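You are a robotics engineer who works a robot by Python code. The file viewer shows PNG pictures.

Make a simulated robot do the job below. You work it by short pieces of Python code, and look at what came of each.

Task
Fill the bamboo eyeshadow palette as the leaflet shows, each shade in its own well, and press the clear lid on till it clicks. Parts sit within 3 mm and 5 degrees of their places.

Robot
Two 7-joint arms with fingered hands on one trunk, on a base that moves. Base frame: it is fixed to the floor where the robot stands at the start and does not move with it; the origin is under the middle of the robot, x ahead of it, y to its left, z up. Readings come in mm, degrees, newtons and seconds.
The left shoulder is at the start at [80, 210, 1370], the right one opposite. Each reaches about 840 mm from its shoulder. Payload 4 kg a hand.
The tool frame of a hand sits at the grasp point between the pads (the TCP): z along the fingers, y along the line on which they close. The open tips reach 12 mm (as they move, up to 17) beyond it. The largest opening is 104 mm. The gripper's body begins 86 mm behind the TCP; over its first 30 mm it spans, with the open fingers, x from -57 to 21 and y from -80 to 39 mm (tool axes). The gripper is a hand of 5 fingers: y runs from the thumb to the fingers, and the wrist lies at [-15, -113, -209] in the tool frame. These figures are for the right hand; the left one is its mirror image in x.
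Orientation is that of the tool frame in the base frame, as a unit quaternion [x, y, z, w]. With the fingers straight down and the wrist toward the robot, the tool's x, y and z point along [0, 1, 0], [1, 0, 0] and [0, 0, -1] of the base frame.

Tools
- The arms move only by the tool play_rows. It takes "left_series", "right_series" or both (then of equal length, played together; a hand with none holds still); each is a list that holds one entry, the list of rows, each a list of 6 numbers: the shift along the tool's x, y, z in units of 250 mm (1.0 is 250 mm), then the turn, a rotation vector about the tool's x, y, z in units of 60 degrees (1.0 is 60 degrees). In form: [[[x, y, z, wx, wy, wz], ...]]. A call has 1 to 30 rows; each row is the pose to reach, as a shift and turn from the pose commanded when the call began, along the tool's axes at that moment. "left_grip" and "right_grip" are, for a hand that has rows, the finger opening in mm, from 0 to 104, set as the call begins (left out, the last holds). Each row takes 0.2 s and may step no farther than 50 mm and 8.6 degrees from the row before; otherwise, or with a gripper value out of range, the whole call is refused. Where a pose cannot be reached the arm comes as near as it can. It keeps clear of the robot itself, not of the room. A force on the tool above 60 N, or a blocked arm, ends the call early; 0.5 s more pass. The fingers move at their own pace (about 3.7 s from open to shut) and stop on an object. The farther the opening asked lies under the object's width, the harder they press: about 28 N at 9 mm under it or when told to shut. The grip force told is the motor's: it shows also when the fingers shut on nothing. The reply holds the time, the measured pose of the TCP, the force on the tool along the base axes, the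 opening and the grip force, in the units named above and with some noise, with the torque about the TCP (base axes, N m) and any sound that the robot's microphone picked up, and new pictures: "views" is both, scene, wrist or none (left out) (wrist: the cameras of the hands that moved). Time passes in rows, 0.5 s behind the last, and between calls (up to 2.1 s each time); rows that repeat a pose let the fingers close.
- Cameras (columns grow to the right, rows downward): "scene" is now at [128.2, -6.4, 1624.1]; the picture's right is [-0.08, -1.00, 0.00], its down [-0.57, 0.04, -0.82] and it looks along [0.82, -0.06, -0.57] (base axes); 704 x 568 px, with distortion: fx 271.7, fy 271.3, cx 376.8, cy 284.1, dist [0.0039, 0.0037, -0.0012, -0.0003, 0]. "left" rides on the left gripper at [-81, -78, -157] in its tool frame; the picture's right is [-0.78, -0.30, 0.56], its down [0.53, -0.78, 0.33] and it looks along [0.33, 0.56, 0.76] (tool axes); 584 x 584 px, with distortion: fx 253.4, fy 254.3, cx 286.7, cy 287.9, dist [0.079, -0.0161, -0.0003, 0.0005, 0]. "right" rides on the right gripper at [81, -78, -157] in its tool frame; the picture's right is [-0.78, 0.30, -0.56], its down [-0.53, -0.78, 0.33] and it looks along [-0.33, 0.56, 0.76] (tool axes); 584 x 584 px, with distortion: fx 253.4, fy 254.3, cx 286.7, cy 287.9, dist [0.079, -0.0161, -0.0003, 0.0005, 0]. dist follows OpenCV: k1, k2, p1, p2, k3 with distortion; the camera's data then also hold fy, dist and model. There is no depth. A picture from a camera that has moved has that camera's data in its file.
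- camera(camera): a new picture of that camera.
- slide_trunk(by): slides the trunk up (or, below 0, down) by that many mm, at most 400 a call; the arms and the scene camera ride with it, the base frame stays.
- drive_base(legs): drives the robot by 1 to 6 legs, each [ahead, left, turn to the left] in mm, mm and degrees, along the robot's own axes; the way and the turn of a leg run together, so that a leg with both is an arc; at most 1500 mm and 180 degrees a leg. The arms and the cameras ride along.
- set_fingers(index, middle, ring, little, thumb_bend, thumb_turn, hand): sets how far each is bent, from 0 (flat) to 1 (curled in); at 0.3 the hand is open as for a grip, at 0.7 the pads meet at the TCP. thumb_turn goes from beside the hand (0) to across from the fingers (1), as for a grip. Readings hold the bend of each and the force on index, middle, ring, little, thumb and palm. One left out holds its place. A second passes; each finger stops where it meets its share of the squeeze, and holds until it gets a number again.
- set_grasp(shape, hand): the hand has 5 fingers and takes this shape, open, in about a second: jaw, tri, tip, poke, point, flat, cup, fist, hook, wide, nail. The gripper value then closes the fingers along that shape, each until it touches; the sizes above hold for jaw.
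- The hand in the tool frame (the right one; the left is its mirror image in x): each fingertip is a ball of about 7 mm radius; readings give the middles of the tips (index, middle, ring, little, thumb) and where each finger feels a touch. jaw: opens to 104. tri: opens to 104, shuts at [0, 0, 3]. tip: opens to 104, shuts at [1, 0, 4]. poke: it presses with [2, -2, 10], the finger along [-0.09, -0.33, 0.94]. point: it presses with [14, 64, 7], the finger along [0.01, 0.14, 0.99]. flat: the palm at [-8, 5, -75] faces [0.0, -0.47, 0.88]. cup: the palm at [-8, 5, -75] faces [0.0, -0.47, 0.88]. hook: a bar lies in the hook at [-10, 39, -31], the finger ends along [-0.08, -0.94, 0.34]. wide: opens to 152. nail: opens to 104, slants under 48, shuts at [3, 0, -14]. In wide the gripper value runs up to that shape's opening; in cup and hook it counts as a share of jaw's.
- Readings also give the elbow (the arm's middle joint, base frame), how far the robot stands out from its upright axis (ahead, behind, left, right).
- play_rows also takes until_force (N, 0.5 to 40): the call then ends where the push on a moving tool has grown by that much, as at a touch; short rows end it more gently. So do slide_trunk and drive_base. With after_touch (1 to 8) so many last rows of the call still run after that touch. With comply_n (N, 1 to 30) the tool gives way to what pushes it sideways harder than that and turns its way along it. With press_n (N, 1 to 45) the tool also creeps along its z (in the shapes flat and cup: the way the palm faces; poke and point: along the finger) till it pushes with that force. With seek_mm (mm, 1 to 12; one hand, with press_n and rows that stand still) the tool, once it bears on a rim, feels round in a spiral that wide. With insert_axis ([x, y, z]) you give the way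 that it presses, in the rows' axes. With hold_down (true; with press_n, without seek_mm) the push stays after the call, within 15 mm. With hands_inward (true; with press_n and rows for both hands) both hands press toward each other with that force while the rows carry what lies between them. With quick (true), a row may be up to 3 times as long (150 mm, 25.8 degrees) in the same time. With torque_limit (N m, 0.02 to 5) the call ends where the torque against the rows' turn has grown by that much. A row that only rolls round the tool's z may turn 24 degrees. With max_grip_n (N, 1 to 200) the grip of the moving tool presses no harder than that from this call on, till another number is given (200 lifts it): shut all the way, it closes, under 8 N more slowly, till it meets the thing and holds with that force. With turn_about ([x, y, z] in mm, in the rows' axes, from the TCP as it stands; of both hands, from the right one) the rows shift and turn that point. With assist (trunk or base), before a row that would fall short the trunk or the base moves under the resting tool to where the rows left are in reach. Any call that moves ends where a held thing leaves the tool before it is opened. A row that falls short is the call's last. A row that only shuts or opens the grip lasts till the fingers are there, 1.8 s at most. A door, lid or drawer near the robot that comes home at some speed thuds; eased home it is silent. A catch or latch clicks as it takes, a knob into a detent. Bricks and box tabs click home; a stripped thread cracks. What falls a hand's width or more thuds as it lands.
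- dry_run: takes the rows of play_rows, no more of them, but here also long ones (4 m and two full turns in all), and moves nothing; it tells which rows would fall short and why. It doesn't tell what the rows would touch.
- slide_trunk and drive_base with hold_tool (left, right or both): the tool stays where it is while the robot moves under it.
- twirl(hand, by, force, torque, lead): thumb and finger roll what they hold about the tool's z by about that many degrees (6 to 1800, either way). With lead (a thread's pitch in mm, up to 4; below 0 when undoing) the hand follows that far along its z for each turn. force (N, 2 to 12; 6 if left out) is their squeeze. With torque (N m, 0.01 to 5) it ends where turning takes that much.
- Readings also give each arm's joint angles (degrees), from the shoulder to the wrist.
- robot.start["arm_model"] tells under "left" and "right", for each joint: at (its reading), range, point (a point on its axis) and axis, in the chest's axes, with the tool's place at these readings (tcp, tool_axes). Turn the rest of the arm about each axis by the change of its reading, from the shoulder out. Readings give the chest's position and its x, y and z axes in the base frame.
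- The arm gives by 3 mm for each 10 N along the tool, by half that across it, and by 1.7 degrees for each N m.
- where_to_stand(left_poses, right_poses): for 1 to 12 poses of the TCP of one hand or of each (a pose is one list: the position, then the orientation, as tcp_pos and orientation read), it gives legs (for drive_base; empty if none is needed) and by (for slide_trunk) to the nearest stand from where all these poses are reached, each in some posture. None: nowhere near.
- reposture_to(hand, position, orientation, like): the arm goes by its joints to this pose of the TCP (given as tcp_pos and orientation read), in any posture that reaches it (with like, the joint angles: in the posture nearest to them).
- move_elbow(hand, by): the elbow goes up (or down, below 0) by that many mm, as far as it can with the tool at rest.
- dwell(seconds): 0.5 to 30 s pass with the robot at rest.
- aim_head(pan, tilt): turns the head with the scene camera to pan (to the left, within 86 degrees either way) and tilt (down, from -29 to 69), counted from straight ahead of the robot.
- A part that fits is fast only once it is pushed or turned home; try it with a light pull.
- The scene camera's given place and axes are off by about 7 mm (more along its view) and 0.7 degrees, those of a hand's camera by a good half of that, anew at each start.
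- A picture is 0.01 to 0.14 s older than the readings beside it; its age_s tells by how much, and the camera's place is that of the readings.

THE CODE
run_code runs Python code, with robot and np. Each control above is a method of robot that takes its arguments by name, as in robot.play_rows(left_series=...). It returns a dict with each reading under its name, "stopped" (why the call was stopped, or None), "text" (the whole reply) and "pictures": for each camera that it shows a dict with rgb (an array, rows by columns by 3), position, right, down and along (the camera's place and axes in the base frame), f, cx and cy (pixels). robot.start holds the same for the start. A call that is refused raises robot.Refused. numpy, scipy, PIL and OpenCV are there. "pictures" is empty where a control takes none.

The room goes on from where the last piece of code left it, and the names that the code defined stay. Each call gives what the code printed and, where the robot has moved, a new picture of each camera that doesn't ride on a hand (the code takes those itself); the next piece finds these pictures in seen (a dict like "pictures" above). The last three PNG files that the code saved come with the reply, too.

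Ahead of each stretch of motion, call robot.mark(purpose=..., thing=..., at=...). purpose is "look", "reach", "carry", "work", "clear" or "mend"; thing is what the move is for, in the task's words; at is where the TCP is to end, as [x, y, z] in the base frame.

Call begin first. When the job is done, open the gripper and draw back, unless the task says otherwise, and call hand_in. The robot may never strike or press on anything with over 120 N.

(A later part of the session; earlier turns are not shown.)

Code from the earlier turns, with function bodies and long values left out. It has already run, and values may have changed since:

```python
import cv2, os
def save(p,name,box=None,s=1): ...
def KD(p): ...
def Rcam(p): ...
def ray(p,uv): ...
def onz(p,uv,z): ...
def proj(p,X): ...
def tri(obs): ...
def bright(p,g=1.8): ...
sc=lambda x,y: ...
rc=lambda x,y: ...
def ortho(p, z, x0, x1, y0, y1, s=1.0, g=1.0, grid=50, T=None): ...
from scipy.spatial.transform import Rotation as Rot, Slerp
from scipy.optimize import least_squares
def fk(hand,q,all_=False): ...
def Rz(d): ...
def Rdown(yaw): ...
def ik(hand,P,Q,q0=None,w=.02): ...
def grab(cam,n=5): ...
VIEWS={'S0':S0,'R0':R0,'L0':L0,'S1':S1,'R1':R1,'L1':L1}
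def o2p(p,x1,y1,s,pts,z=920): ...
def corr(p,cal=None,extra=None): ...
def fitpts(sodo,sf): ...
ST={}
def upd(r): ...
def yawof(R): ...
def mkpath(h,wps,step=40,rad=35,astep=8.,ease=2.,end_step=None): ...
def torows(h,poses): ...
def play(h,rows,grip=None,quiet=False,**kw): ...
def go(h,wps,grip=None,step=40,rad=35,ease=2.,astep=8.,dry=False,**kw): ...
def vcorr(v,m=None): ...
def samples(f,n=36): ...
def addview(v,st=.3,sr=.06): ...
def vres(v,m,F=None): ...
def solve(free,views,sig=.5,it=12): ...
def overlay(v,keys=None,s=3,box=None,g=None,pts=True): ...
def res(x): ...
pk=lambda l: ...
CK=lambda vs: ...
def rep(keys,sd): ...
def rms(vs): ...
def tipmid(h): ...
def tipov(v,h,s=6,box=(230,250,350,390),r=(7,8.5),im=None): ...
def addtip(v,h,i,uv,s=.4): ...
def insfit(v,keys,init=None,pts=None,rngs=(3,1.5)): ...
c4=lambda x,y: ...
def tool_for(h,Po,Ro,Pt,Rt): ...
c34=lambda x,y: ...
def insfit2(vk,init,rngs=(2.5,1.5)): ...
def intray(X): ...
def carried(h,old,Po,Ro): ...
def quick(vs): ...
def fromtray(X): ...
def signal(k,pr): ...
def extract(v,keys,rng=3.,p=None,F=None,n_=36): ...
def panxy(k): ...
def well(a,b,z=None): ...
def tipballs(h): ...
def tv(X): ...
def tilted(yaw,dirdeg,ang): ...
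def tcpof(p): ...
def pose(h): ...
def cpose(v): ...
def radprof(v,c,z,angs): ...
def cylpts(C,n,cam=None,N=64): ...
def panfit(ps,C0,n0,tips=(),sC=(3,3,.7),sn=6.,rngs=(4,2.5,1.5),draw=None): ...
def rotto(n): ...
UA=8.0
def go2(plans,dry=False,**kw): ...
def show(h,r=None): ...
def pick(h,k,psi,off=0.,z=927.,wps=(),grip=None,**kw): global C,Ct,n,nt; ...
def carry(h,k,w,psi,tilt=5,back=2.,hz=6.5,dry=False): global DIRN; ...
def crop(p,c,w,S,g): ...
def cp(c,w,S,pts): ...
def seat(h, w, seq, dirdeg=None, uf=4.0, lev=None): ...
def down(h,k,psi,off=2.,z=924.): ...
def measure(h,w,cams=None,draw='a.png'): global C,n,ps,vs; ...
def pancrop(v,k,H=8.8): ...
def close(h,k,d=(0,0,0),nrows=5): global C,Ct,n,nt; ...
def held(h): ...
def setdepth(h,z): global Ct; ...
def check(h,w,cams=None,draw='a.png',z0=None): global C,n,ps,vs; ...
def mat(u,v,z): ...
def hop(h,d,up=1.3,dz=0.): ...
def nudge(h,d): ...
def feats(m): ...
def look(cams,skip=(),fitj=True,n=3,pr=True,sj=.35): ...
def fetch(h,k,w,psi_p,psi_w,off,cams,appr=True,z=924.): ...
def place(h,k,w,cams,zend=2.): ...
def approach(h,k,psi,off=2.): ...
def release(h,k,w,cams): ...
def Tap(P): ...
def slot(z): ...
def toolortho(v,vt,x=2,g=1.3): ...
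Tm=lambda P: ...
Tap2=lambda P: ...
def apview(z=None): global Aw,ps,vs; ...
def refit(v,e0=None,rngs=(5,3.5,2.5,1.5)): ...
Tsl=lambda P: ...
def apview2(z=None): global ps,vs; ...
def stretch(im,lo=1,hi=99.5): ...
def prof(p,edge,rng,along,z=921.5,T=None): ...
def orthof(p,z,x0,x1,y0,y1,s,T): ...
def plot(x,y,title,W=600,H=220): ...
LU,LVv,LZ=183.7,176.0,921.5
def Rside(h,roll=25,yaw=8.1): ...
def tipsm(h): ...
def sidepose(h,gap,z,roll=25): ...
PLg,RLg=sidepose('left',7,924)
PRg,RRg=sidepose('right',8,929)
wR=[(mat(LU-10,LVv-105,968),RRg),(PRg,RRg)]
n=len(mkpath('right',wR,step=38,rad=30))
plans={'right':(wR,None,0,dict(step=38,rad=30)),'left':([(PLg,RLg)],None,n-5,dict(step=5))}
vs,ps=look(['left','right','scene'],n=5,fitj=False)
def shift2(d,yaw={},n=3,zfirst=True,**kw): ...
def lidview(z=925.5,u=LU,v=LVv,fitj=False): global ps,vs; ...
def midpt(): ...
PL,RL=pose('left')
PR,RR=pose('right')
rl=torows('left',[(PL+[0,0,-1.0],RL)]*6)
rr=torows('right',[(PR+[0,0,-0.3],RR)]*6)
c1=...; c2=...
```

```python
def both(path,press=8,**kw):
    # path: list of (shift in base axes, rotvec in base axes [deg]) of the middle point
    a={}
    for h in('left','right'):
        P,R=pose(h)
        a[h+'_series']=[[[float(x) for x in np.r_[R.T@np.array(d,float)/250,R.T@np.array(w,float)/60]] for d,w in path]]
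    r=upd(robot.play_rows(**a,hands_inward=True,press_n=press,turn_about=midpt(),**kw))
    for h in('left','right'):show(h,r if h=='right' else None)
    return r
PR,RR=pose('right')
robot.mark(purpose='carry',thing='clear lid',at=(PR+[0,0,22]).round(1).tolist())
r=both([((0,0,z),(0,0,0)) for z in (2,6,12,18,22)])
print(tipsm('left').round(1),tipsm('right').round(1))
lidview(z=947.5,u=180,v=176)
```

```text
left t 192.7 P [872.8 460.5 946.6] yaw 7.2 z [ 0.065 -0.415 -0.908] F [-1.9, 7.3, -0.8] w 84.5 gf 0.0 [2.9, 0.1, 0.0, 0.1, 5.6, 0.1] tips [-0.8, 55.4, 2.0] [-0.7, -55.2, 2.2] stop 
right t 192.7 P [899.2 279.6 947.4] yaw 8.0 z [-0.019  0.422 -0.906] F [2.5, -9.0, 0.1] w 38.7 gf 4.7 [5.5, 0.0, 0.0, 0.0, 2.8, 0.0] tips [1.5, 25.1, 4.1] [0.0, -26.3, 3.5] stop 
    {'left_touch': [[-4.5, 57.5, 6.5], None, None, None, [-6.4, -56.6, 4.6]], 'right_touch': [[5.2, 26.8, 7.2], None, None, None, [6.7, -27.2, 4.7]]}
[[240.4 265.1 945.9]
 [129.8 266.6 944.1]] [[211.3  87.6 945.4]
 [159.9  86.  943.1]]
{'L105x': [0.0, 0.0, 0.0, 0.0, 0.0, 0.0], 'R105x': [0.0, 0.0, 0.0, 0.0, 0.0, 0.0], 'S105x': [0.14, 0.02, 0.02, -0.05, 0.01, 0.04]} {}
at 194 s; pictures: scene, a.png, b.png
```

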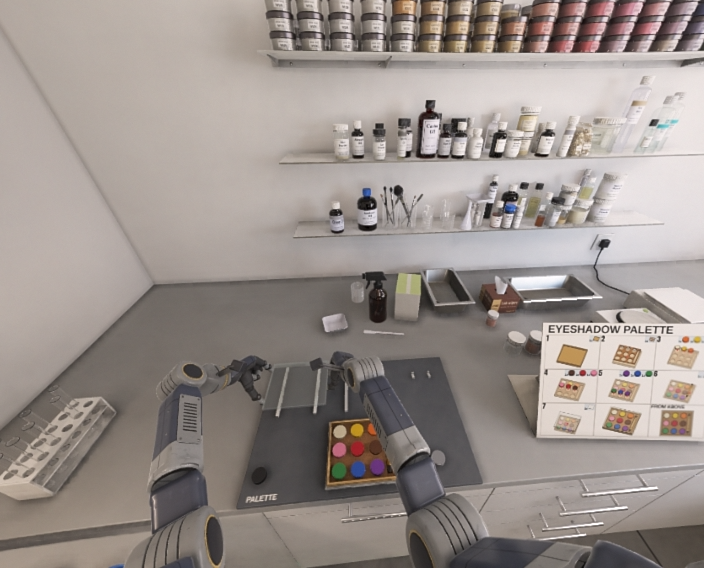

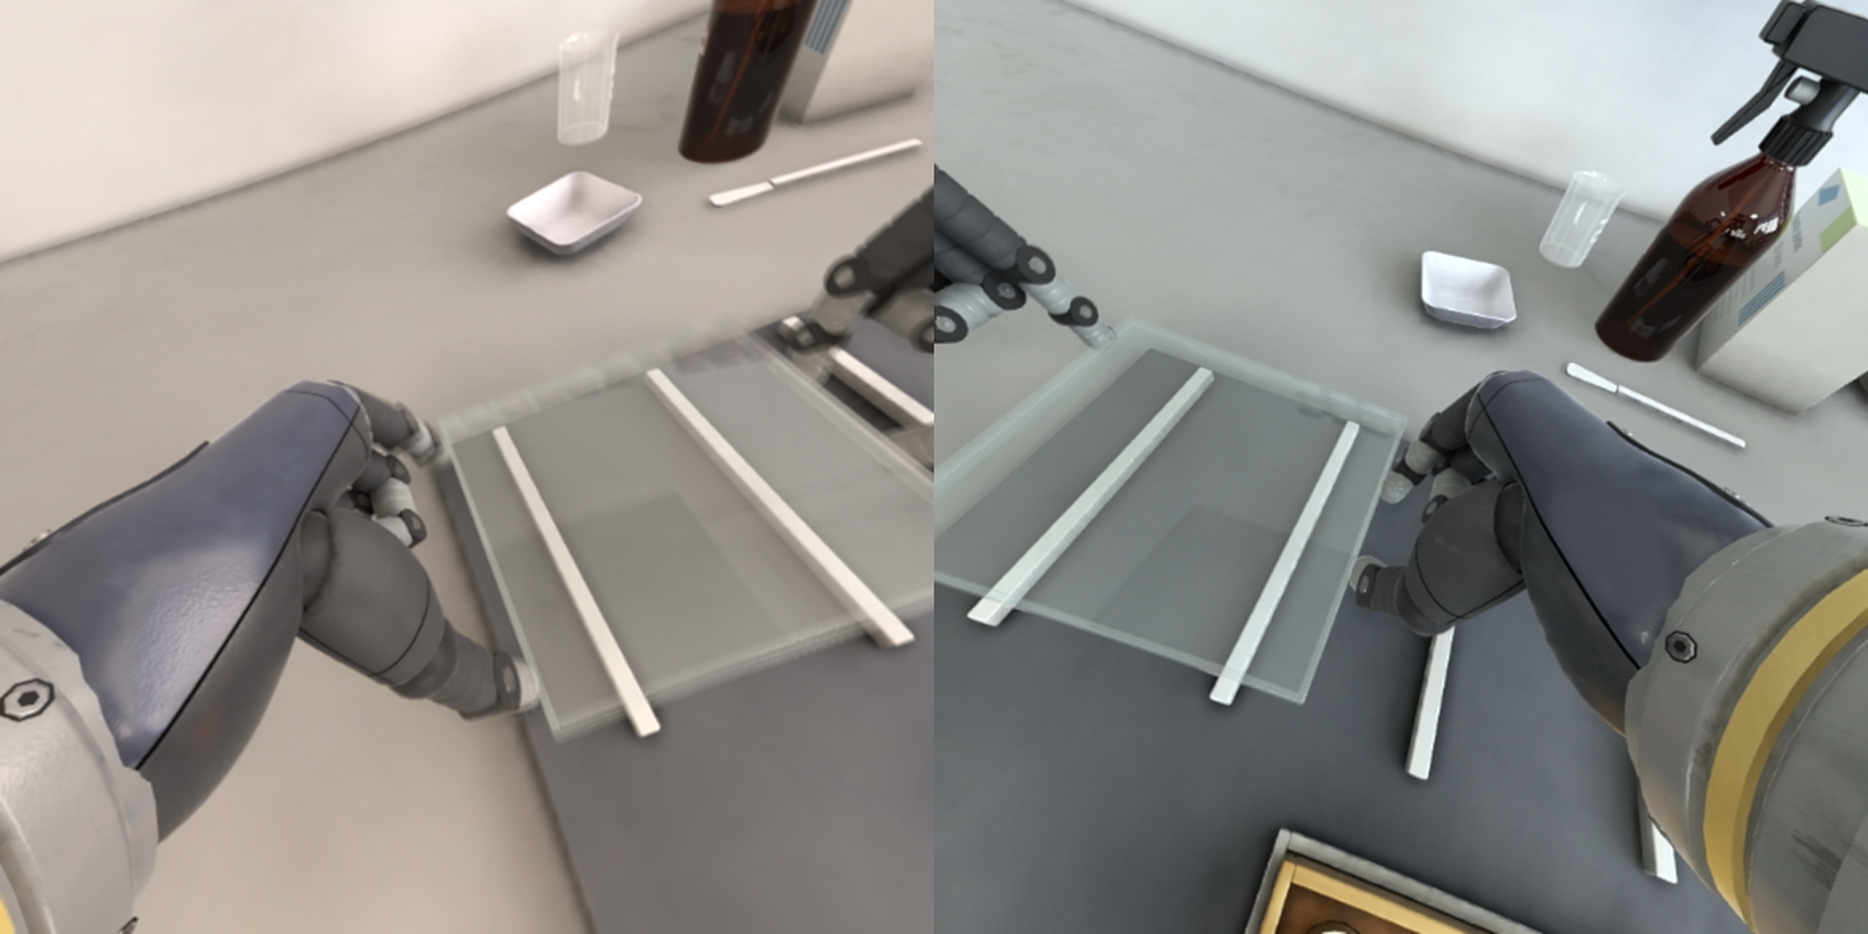

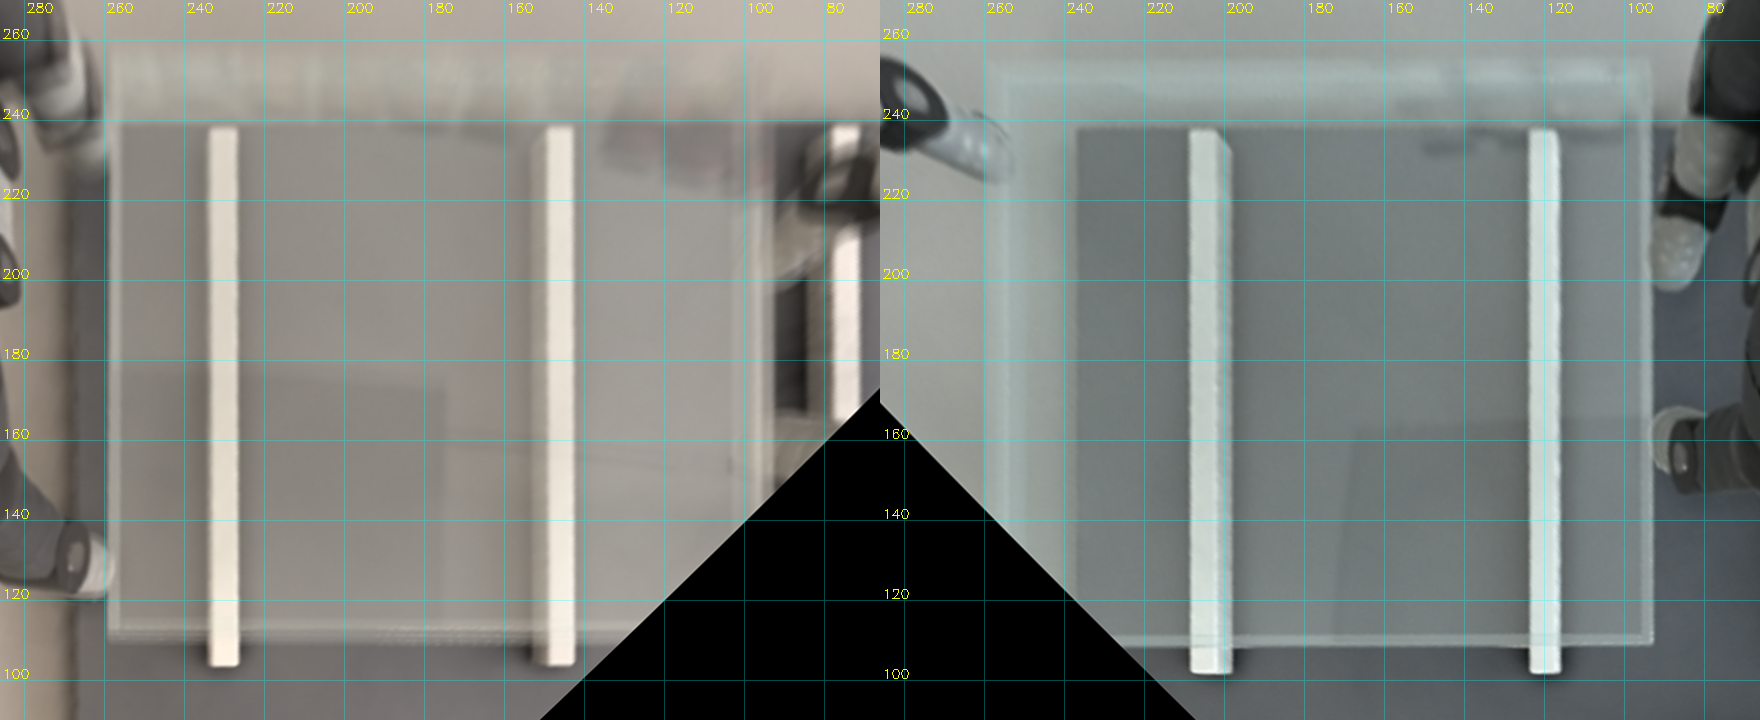

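```python
def brief(r):
    print(r['time'],*[(h[0],r[h+'_contact_force'],r[h+'_width'],r[h+'_finger_force'],r[h+'_finger forces'][0],r[h+'_finger forces'][4],r[h+'_fingertips'][0],r[h+'_fingertips'][4]) for h in('left','right')],sep='\n  ')
r1=robot.camera(camera='left');r2=robot.camera(camera='right');brief(r1);brief(r2)
print(r2['text'][:600])
save(np.hstack([bright(r1['pictures']['left'],1.2),bright(r2['pictures']['right'],2)]),'a.png',s=1.6)
```

```text
Traceback (most recent call last):
  File "code107", line 3, in <module>
    r1=robot.camera(camera='left');r2=robot.camera(camera='right');brief(r1);brief(r2)
                                                                   ~~~~~^^^^
  File "code107", line 2, in brief
    print(r['time'],*[(h[0],r[h+'_contact_force'],r[h+'_width'],r[h+'_finger_force'],r[h+'_finger forces'][0],r[h+'_finger forces'][4],r[h+'_fingertips'][0],r[h+'_fingertips'][4]) for h in('left','right')],sep='\n  ')
          ~^^^^^^^^
KeyError: 'time'
at 196 s; pictures: none, as the robot has not moved
```

```python
print(r1.keys(),r1['text'][:400])
r3=robot.camera(camera='left');r4=robot.camera(camera='right')
save(np.hstack([bright(r3['pictures']['left'],1.2),bright(r4['pictures']['right'],2)]),'a.png',s=1.6)
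d=lambda a,b,c:np.clip(128+4*(cv2.GaussianBlur(a['pictures'][c]['rgb'].astype(np.float32)-b['pictures'][c]['rgb'],(0,0),1)),0,255).astype(np.uint8)
save(np.hstack([d(r1,r3,'left'),d(r2,r4,'right')]),'b.png')
```

```text
dict_keys(['stopped', 'text', 'taken', 'pictures']) taken
at 198 s; pictures: a.png, b.png
```

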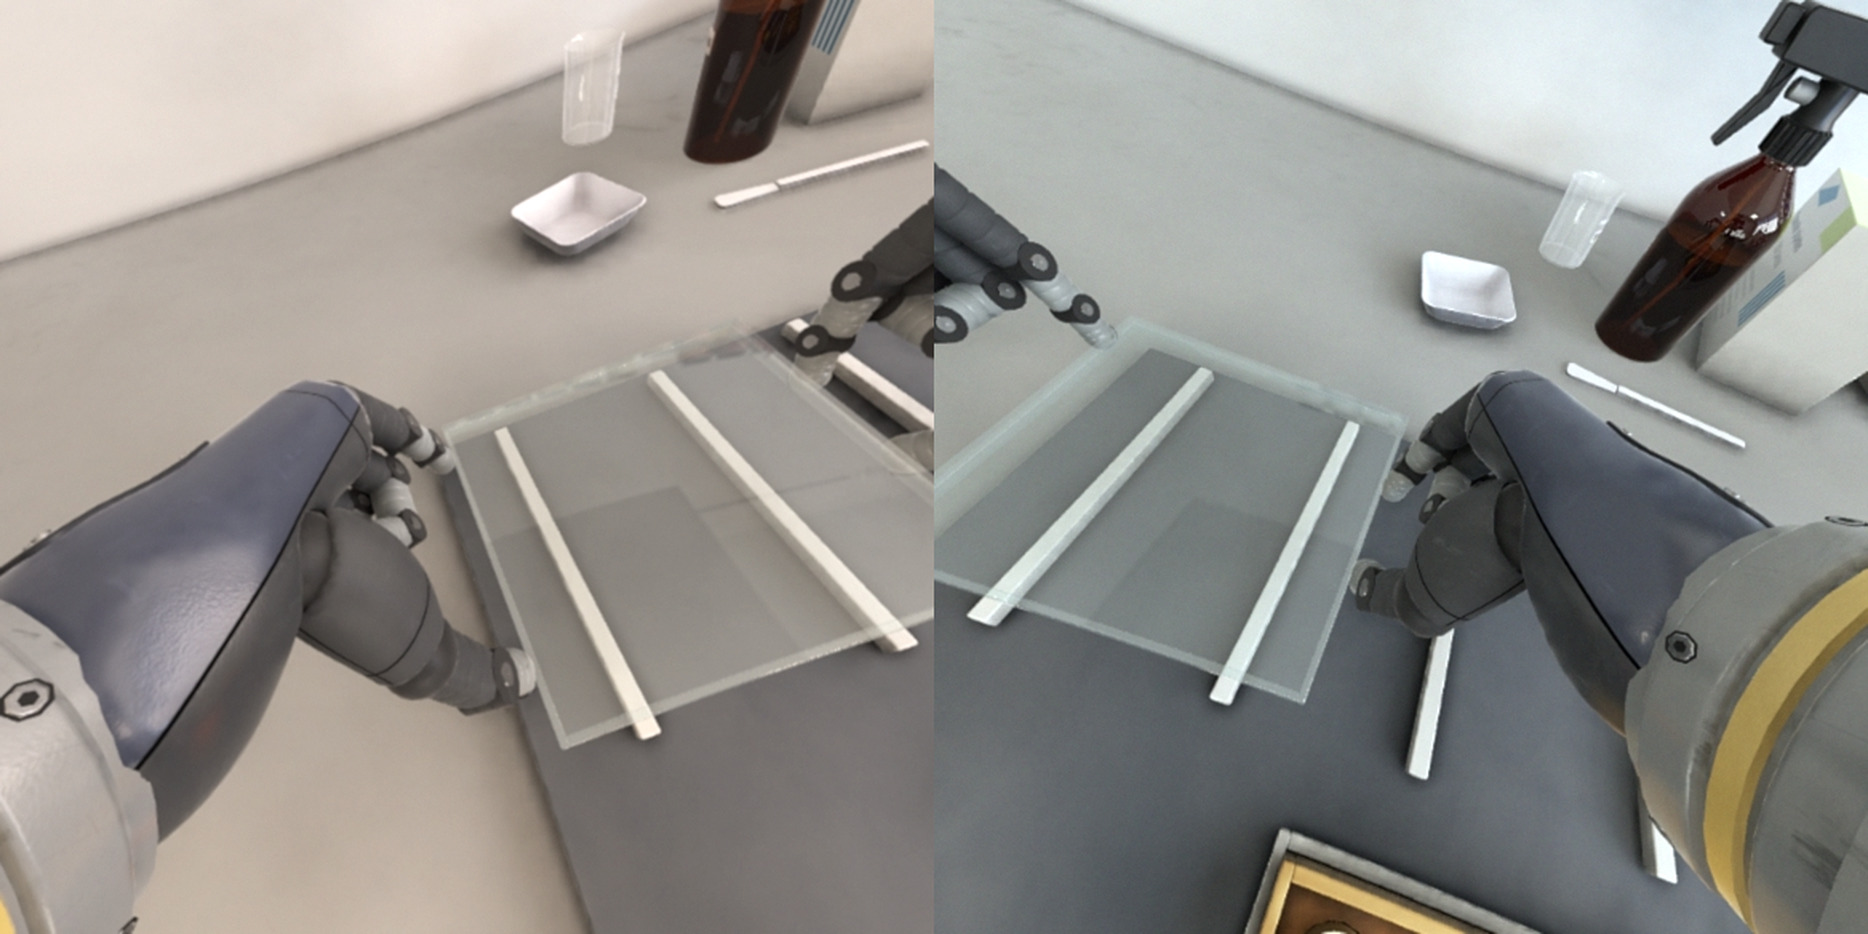

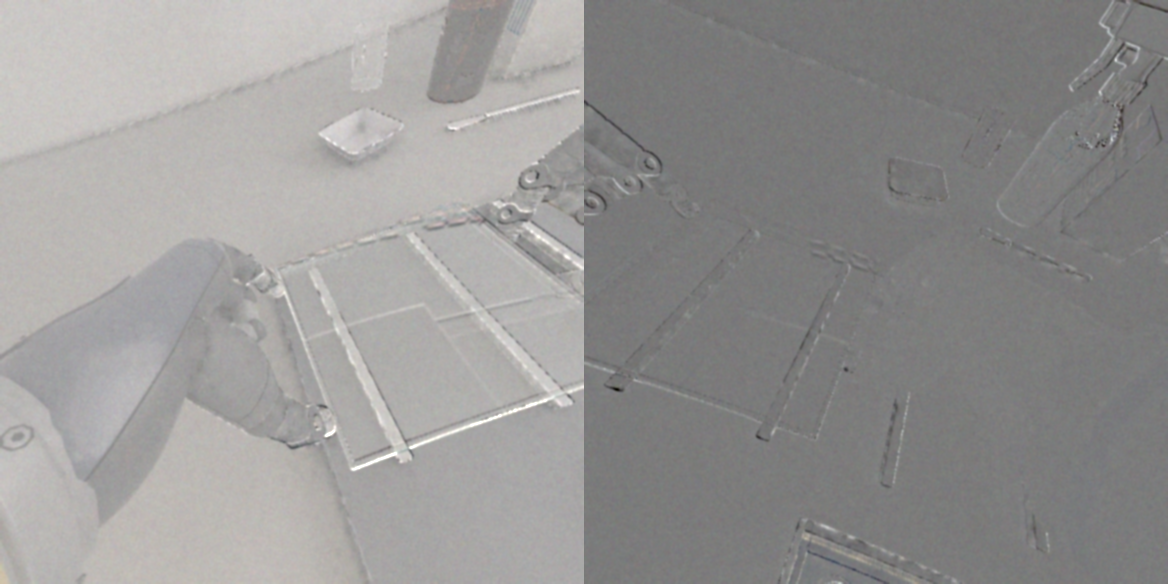

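```python
D=Rz(8)@np.array([-182,-175.4,0.])
N=13;t=np.arange(1,N+1)/N;s=(1-np.cos(np.pi*t))/2
path=[(D*si+[0,0,12*np.sin(np.pi*ti)-2*ti],(0,0,0)) for si,ti in zip(s,t)]
robot.mark(purpose='carry',thing='clear lid',at=(pose('right')[0]+path[-1][0]).round(1).tolist())
r=both(path)
print(tipsm('left').round(1),tipsm('right').round(1))
def lidview(z=925.5,u=0,v=0,fitj=False,n=1):
    global vs,ps
    vs,ps=look(['left','right'],n=n,fitj=fitj)
    save(np.hstack([bright(VIEWS[vs[0]],1.2),bright(VIEWS[vs[1]],2)]),'a.png',s=1.6)
    save(np.hstack([ortho(p,z,u-90,u+90,v-110,v+110,4,g=g,grid=20,T=Tm) for p,g in zip(ps[:2],(1.2,2))]),'b.png')
lidview(z=944.5)
```

```text
left t 201.5 P [719.3 247.1 945.5] yaw 7.3 z [ 0.065 -0.418 -0.906] F [0.4, 0.2, 0.2] w 95.1 gf 0.0 [0.1, 0.1, 0.1, 0.0, 0.1, 0.0] tips [0.2, 55.4, 3.4] [0.0, -57.9, 1.2] stop 
right t 201.5 P [739.2  92.5 944.8] yaw 8.3 z [-0.022  0.427 -0.904] F [0.1, 0.2, 0.5] w 34.3 gf 0.0 [0.1, 0.0, 0.1, 0.0, 0.0, 0.0] tips [0.1, 24.4, 3.3] [-0.3, -26.1, 2.8] stop 
[[ 58.8  75.5 943. ]
 [-54.5  77.6 943.7]] [[ 26.1 -76.9 942.9]
 [-24.3 -77.7 941. ]]
{'L106x': [1.28, 1.02, 0.24, -0.05, -0.05, -0.11], 'R106x': [0.95, -1.19, -0.32, -0.16, -0.05, -0.21]} {}
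at 201 s; pictures: scene, a.png, b.png
```

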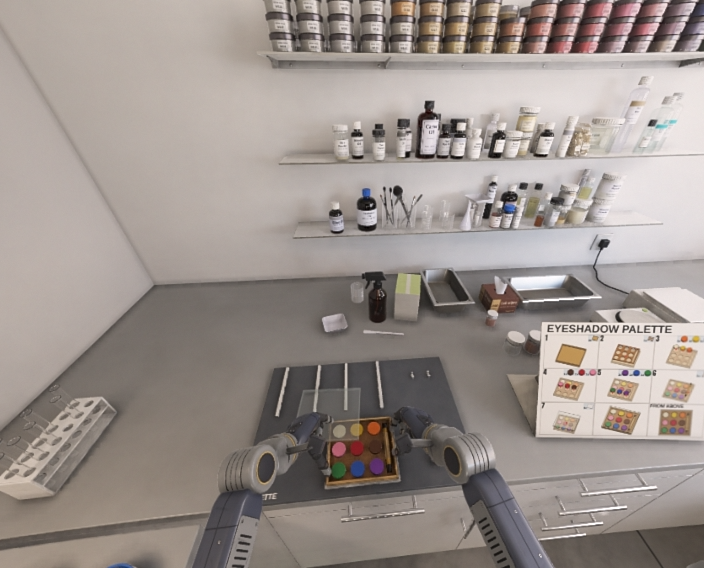

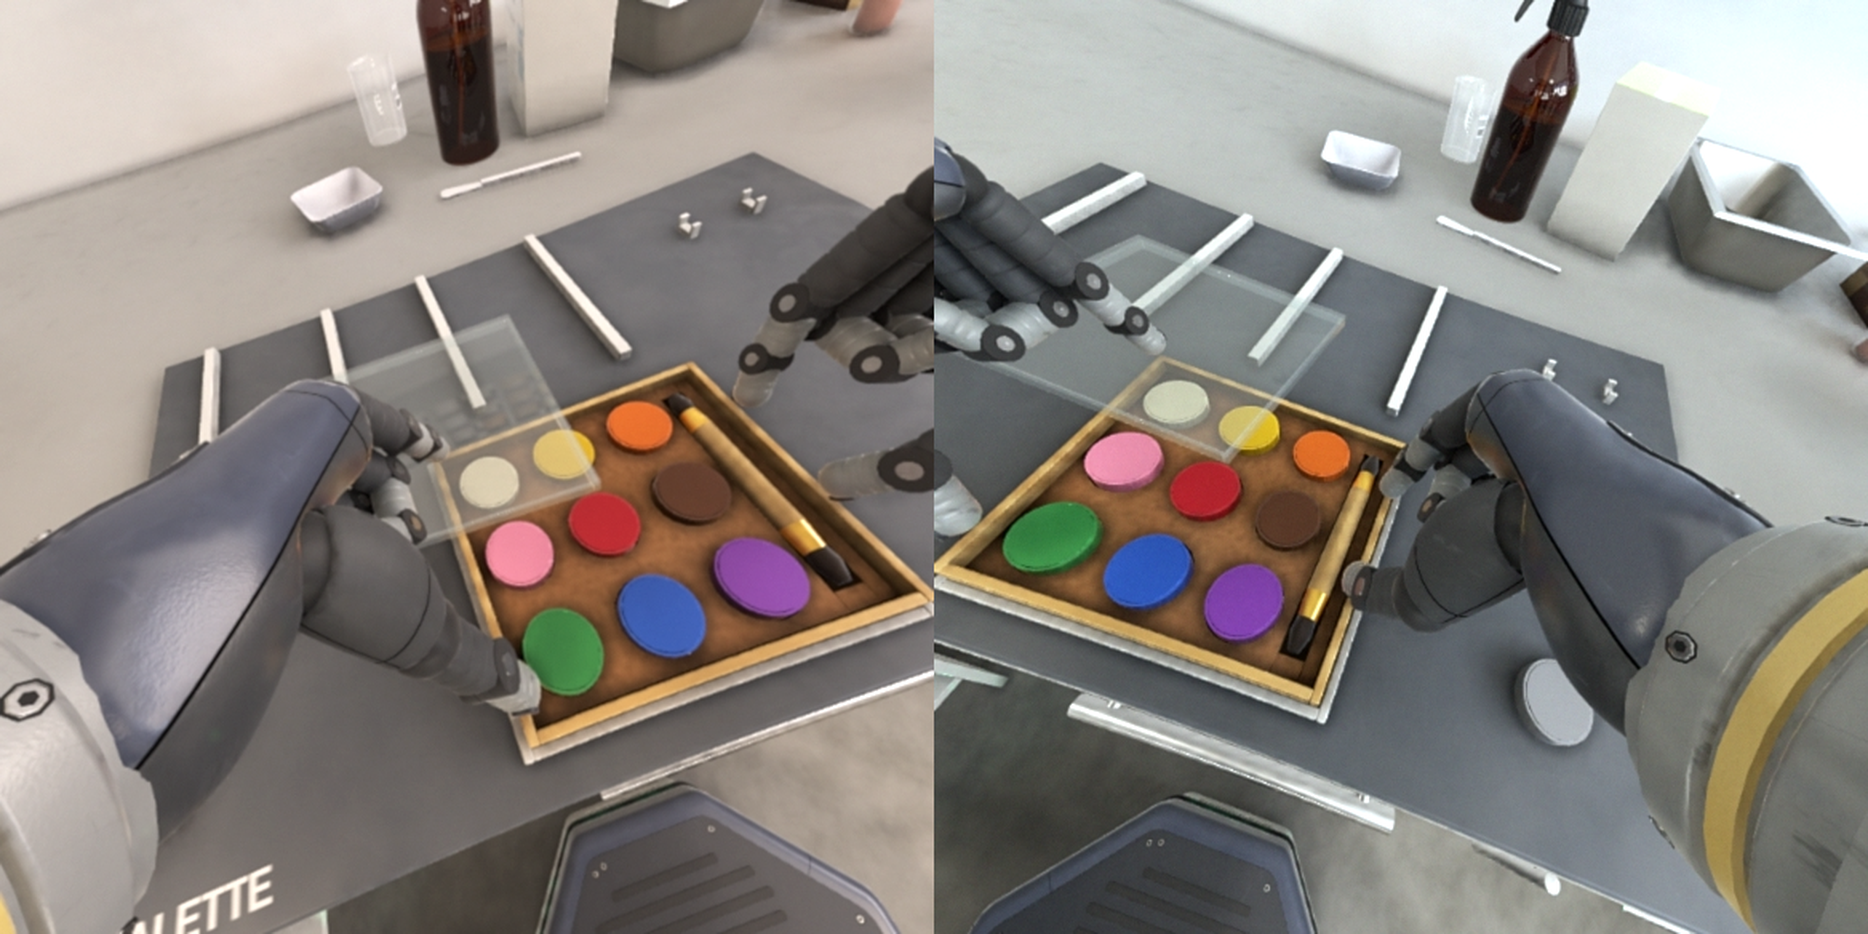

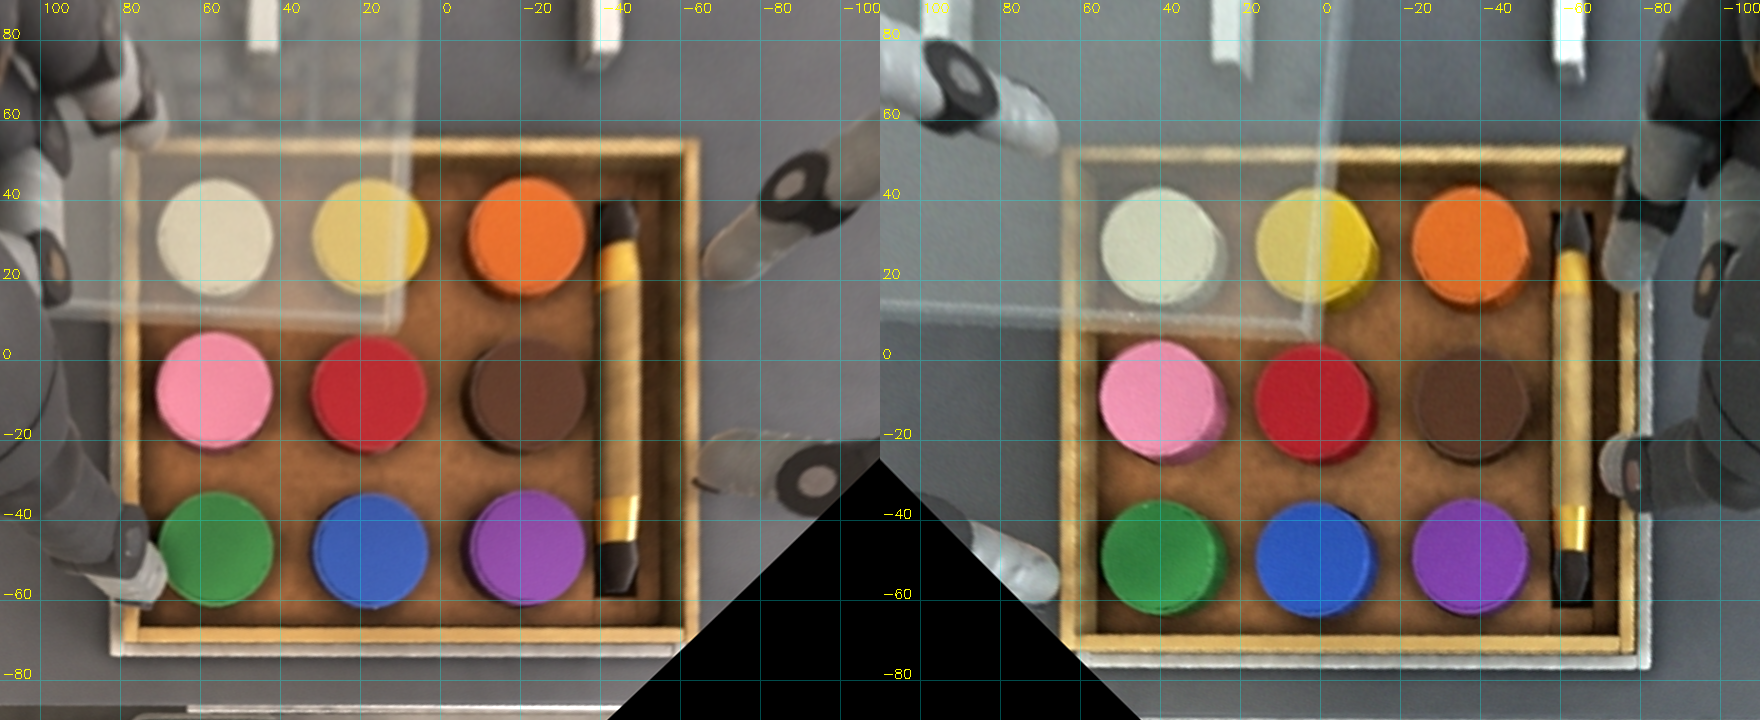

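```python
print({k:v for k,v in r.items() if k not in robot.start and k!='text'})
vs,ps=look(['left','right','scene'],n=5,fitj=True,sj=1.)
def lidframe(u,v,z,yaw,su,sv):
    # top-face centre in mat frame; slopes dz/du, dz/dv
    n=np.array([-su,-sv,1.]);n/=np.linalg.norm(n);x=Rz(yaw)@[1,0,0];x=x-n*(x@n);x/=np.linalg.norm(x)
    return mat(u,v,z),Rz(UA)@np.c_[x,np.cross(n,x),n]
def lidortho(F,pl,gs=(1.2,2,1.2),s=3,grid=0):
    C,Q=F;T=lambda P:C+P@Q.T;ims=[]
    for p,g in zip(pl,gs):
        im=ortho(p,0,-90,90,-100,100,s,g=g,grid=grid,T=T)
        for a,b in[(73,83),(73,-83),(-73,83),(-73,-83)]:
            c=(int(round((100-b)*s-.5)),int(round((90-a)*s-.5)))
            cv2.line(im,(c[0]-int(np.sign(b))*6,c[1]),(c[0]-int(np.sign(b))*25,c[1]),(255,0,0),1);cv2.line(im,(c[0],c[1]-int(np.sign(a))*6),(c[0],c[1]-int(np.sign(a))*25),(255,0,0),1)
        ims.append(im)
    return np.hstack(ims)
F=lidframe(95.5,83,929.7,-2.5,-.0428,-.026)
save(lidortho(F,ps),'a.png')
save(np.hstack([bright(VIEWS['L104x'],1.2)[230:490,200:420],bright(r3['pictures']['left'],1.2)[230:490,200:420]]),'b.png',s=4)
save(np.vstack([np.hstack([bright(VIEWS['R104x'],2)[150:250,40:180],bright(r4['pictures']['right'],2)[150:250,40:180]]),np.hstack([bright(VIEWS['L104x'],1.2)[180:320,444:584],bright(r3['pictures']['left'],1.2)[180:320,444:584]])]),'c.png',s=5)
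```

```text
{"left joints allow a turn about the tool's z of": [190.0, -100.0], "right joints allow a turn about the tool's z of": [210.0, -200.0]}
{'L107x': [0.33, 0.43, 0.4, -0.16, 0.02, 0.02], 'R107x': [0.14, -0.31, -0.3, -0.06, 0.02, -0.02], 'S107x': [0.12, -0.06, -0.5, -0.05, 0.09, -0.01]} {'jx': 724.03, 'jy': 178.78, 'ja': 188.05, 'ux': 725.01, 'uy': 168.88, 'ua': 8.07}
at 201 s; pictures: a.png, b.png, c.png
```

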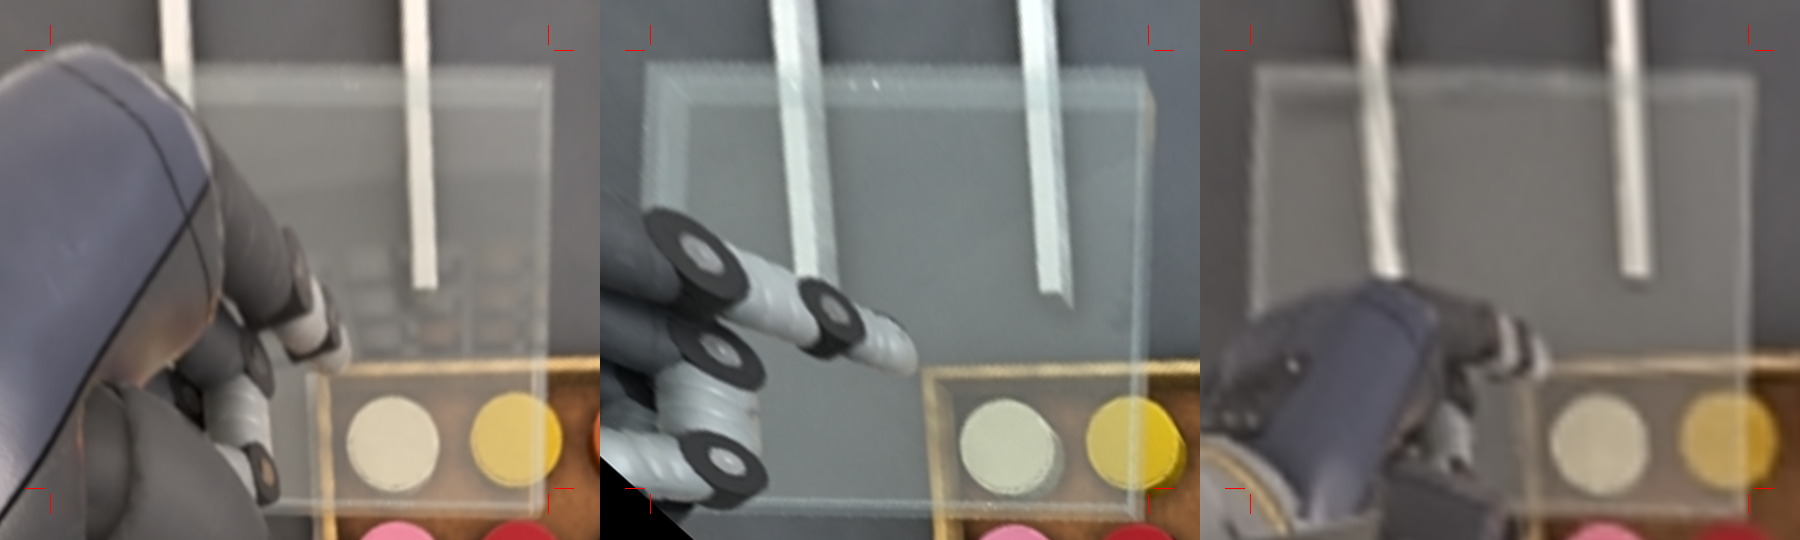

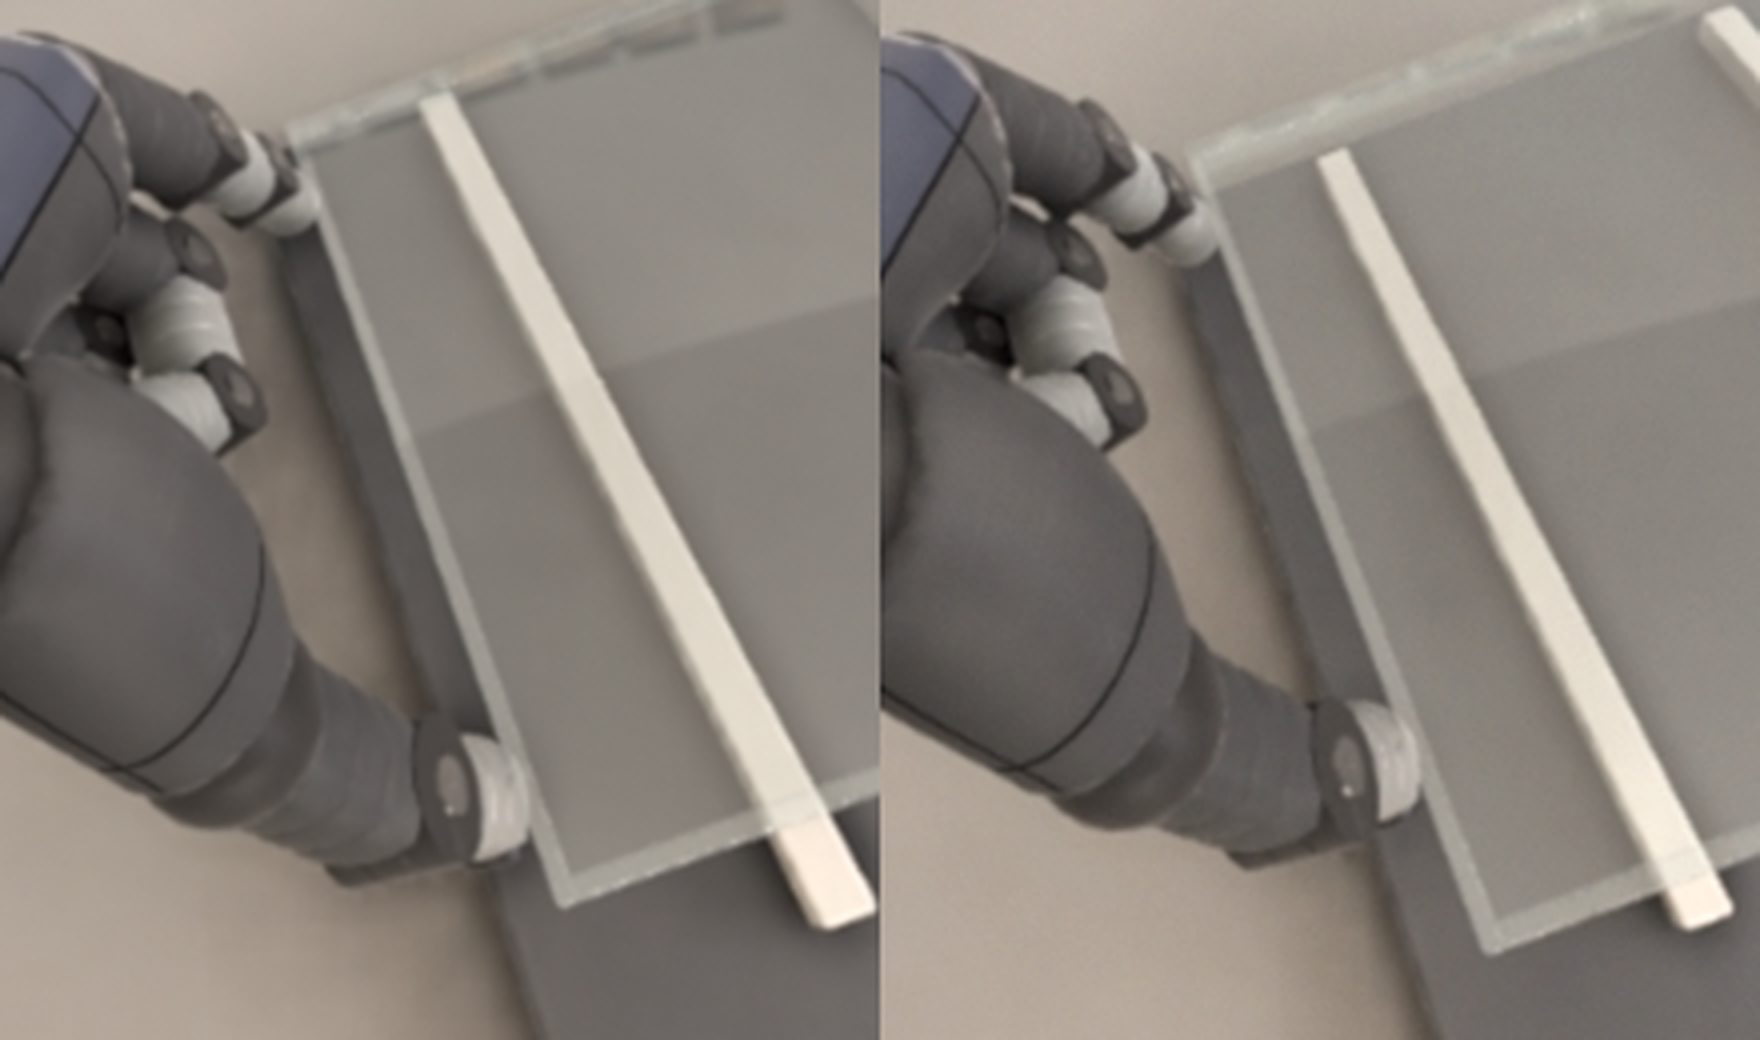

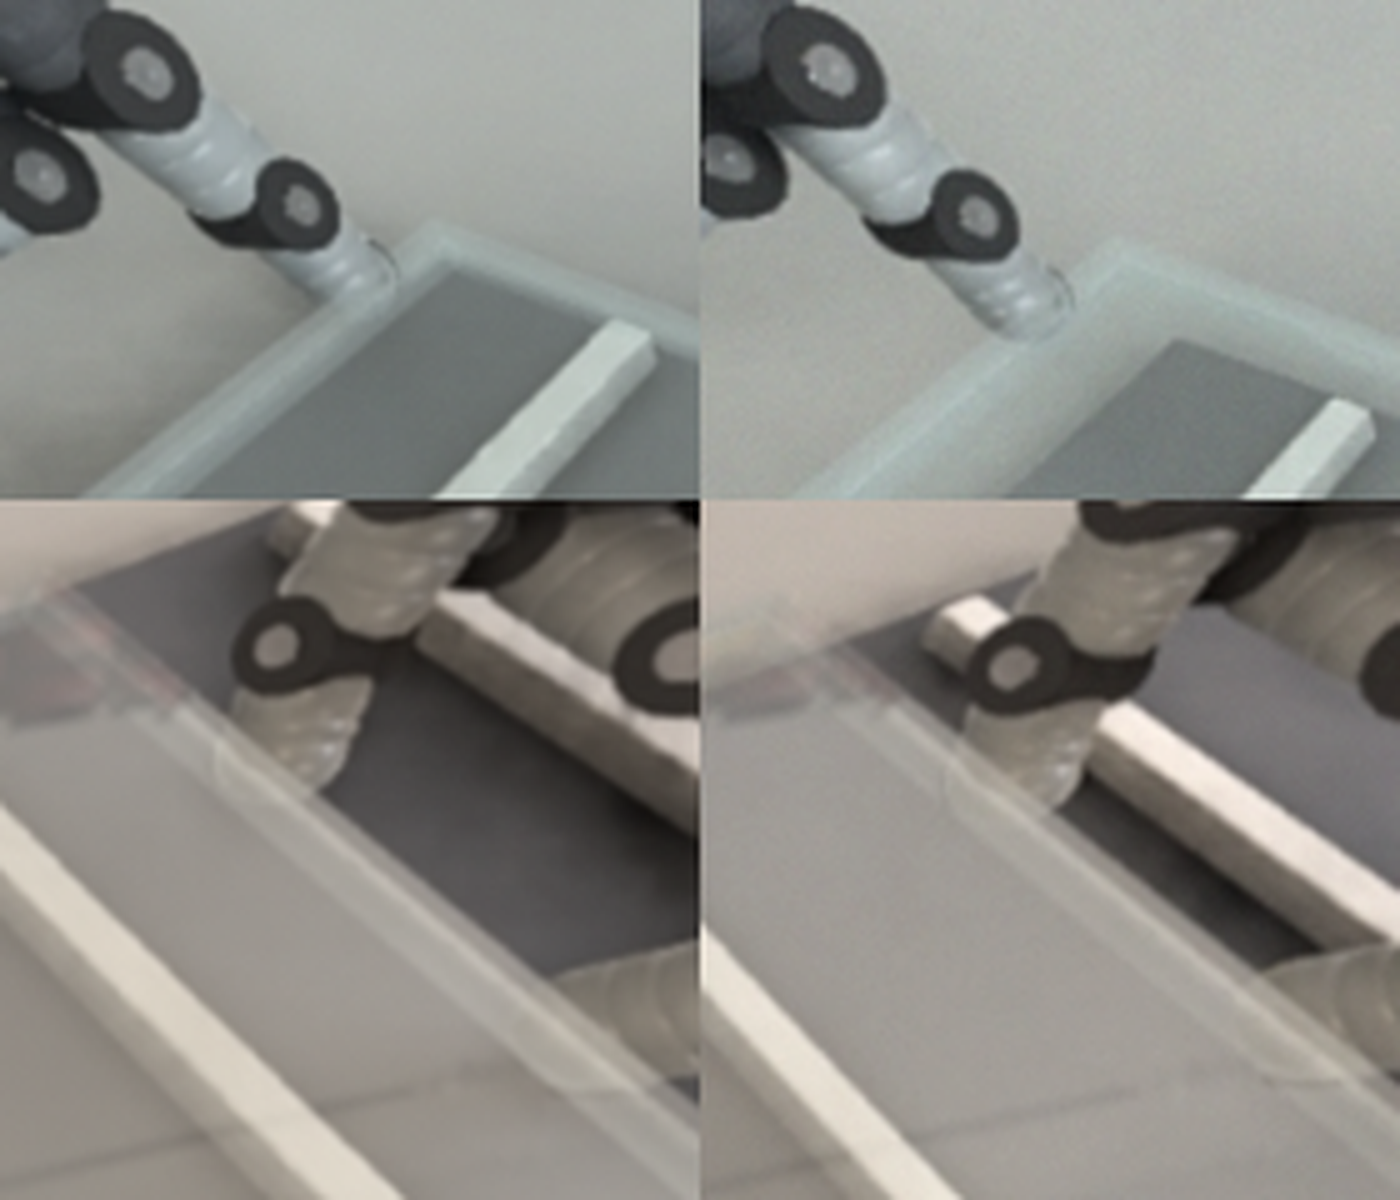

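```python
LA,LB,LH=72.9,82.9,8.0
def lidedges(F,p):
    C,Q=F;c=Q.T@(p['position']-C);out=[]
    for ax,sg in((0,1),(0,-1),(1,1),(1,-1)):
        h=(LA,LB)[ax];o=(LB,LA)[ax];z=0 if sg*c[ax]<h else -LH
        out.append((ax,sg,h,o,z))
    return out
def lidextract(F,p,rng=4,thr=5):
    C,Q=F;obs=[];src=(p['rgbf'] if 'rgbf' in p else p['rgb']).astype(np.float32)[...,2]*(2 if p['cam']=='right' else 1.2)
    for ax,sg,h,o,z in lidedges(F,p):
        d=np.arange(-rng-1,rng+1.01,.2)
        for t in np.arange(-o+6,o-5,5):
            X=np.zeros((5,len(d),3));X[...,ax]=sg*(h+d)[None];X[...,1-ax]=(t+np.arange(-2,3))[:,None];X[...,2]=z
            uv=proj(p,C+X.reshape(-1,3)@Q.T).reshape(5,-1,2).astype(np.float32)
            if uv.min()<2 or uv[...,0].max()>src.shape[1]-3 or uv[...,1].max()>src.shape[0]-3:continue
            y=cv2.remap(src,uv[...,0],uv[...,1],cv2.INTER_CUBIC).mean(0);g=-np.gradient(cv2.GaussianBlur(y[None],(0,0),1.5)[0],d)
            pk_=[i for i in range(5,len(d)-5) if g[i]>=g[i-1] and g[i]>g[i+1] and g[i]>max(thr,.45*g.max())]
            if not pk_:continue
            i=pk_[-1];obs.append((ax,sg,z,uv[2,i]))
    return obs
def lidfit(x0,pl,rngs=(5,3,2),pri=(5,5,3,3,.02,.02),w=(1,1,.5)):
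    x=np.array(x0,float)
    for rng in rngs:
        O=[(p,lidextract(lidframe(*x),p,rng),wi) for p,wi in zip(pl,w)]
        O=[(p,o,wi,ray(p,[k[3] for k in o])) for p,o,wi in O if o]
        def f(x):
            C,Q=lidframe(*x);e=[]
            for p,o,wi,dd in O:
                c=Q.T@(p['position']-C);dl=dd@Q
                for (ax,sg,z,uv),d in zip(o,dl):
                    X=c+d*(z-c[2])/d[2];e.append(wi*(sg*X[ax]-(LA,LB)[ax])/np.hypot(1,d[ax]/d[2]))
            return np.r_[e,(x-x0)/pri*.5]
        s=least_squares(f,x,loss='cauchy',f_scale=.3,x_scale=pri);x=s.x
    print('lid',x.round(3),len(s.fun),np.median(abs(s.fun)).round(2));return x
XL=lidfit([88.5,83.5,931,-3.5,-.043,-.03],ps)
save(lidortho(lidframe(*XL),ps),'a.png')
```

```text
lid [ 9.04000e+01  8.34430e+01  9.30213e+02 -3.58900e+00 -4.20000e-02
 -3.20000e-02] 231 0.15
at 201 s; pictures: a.png
```

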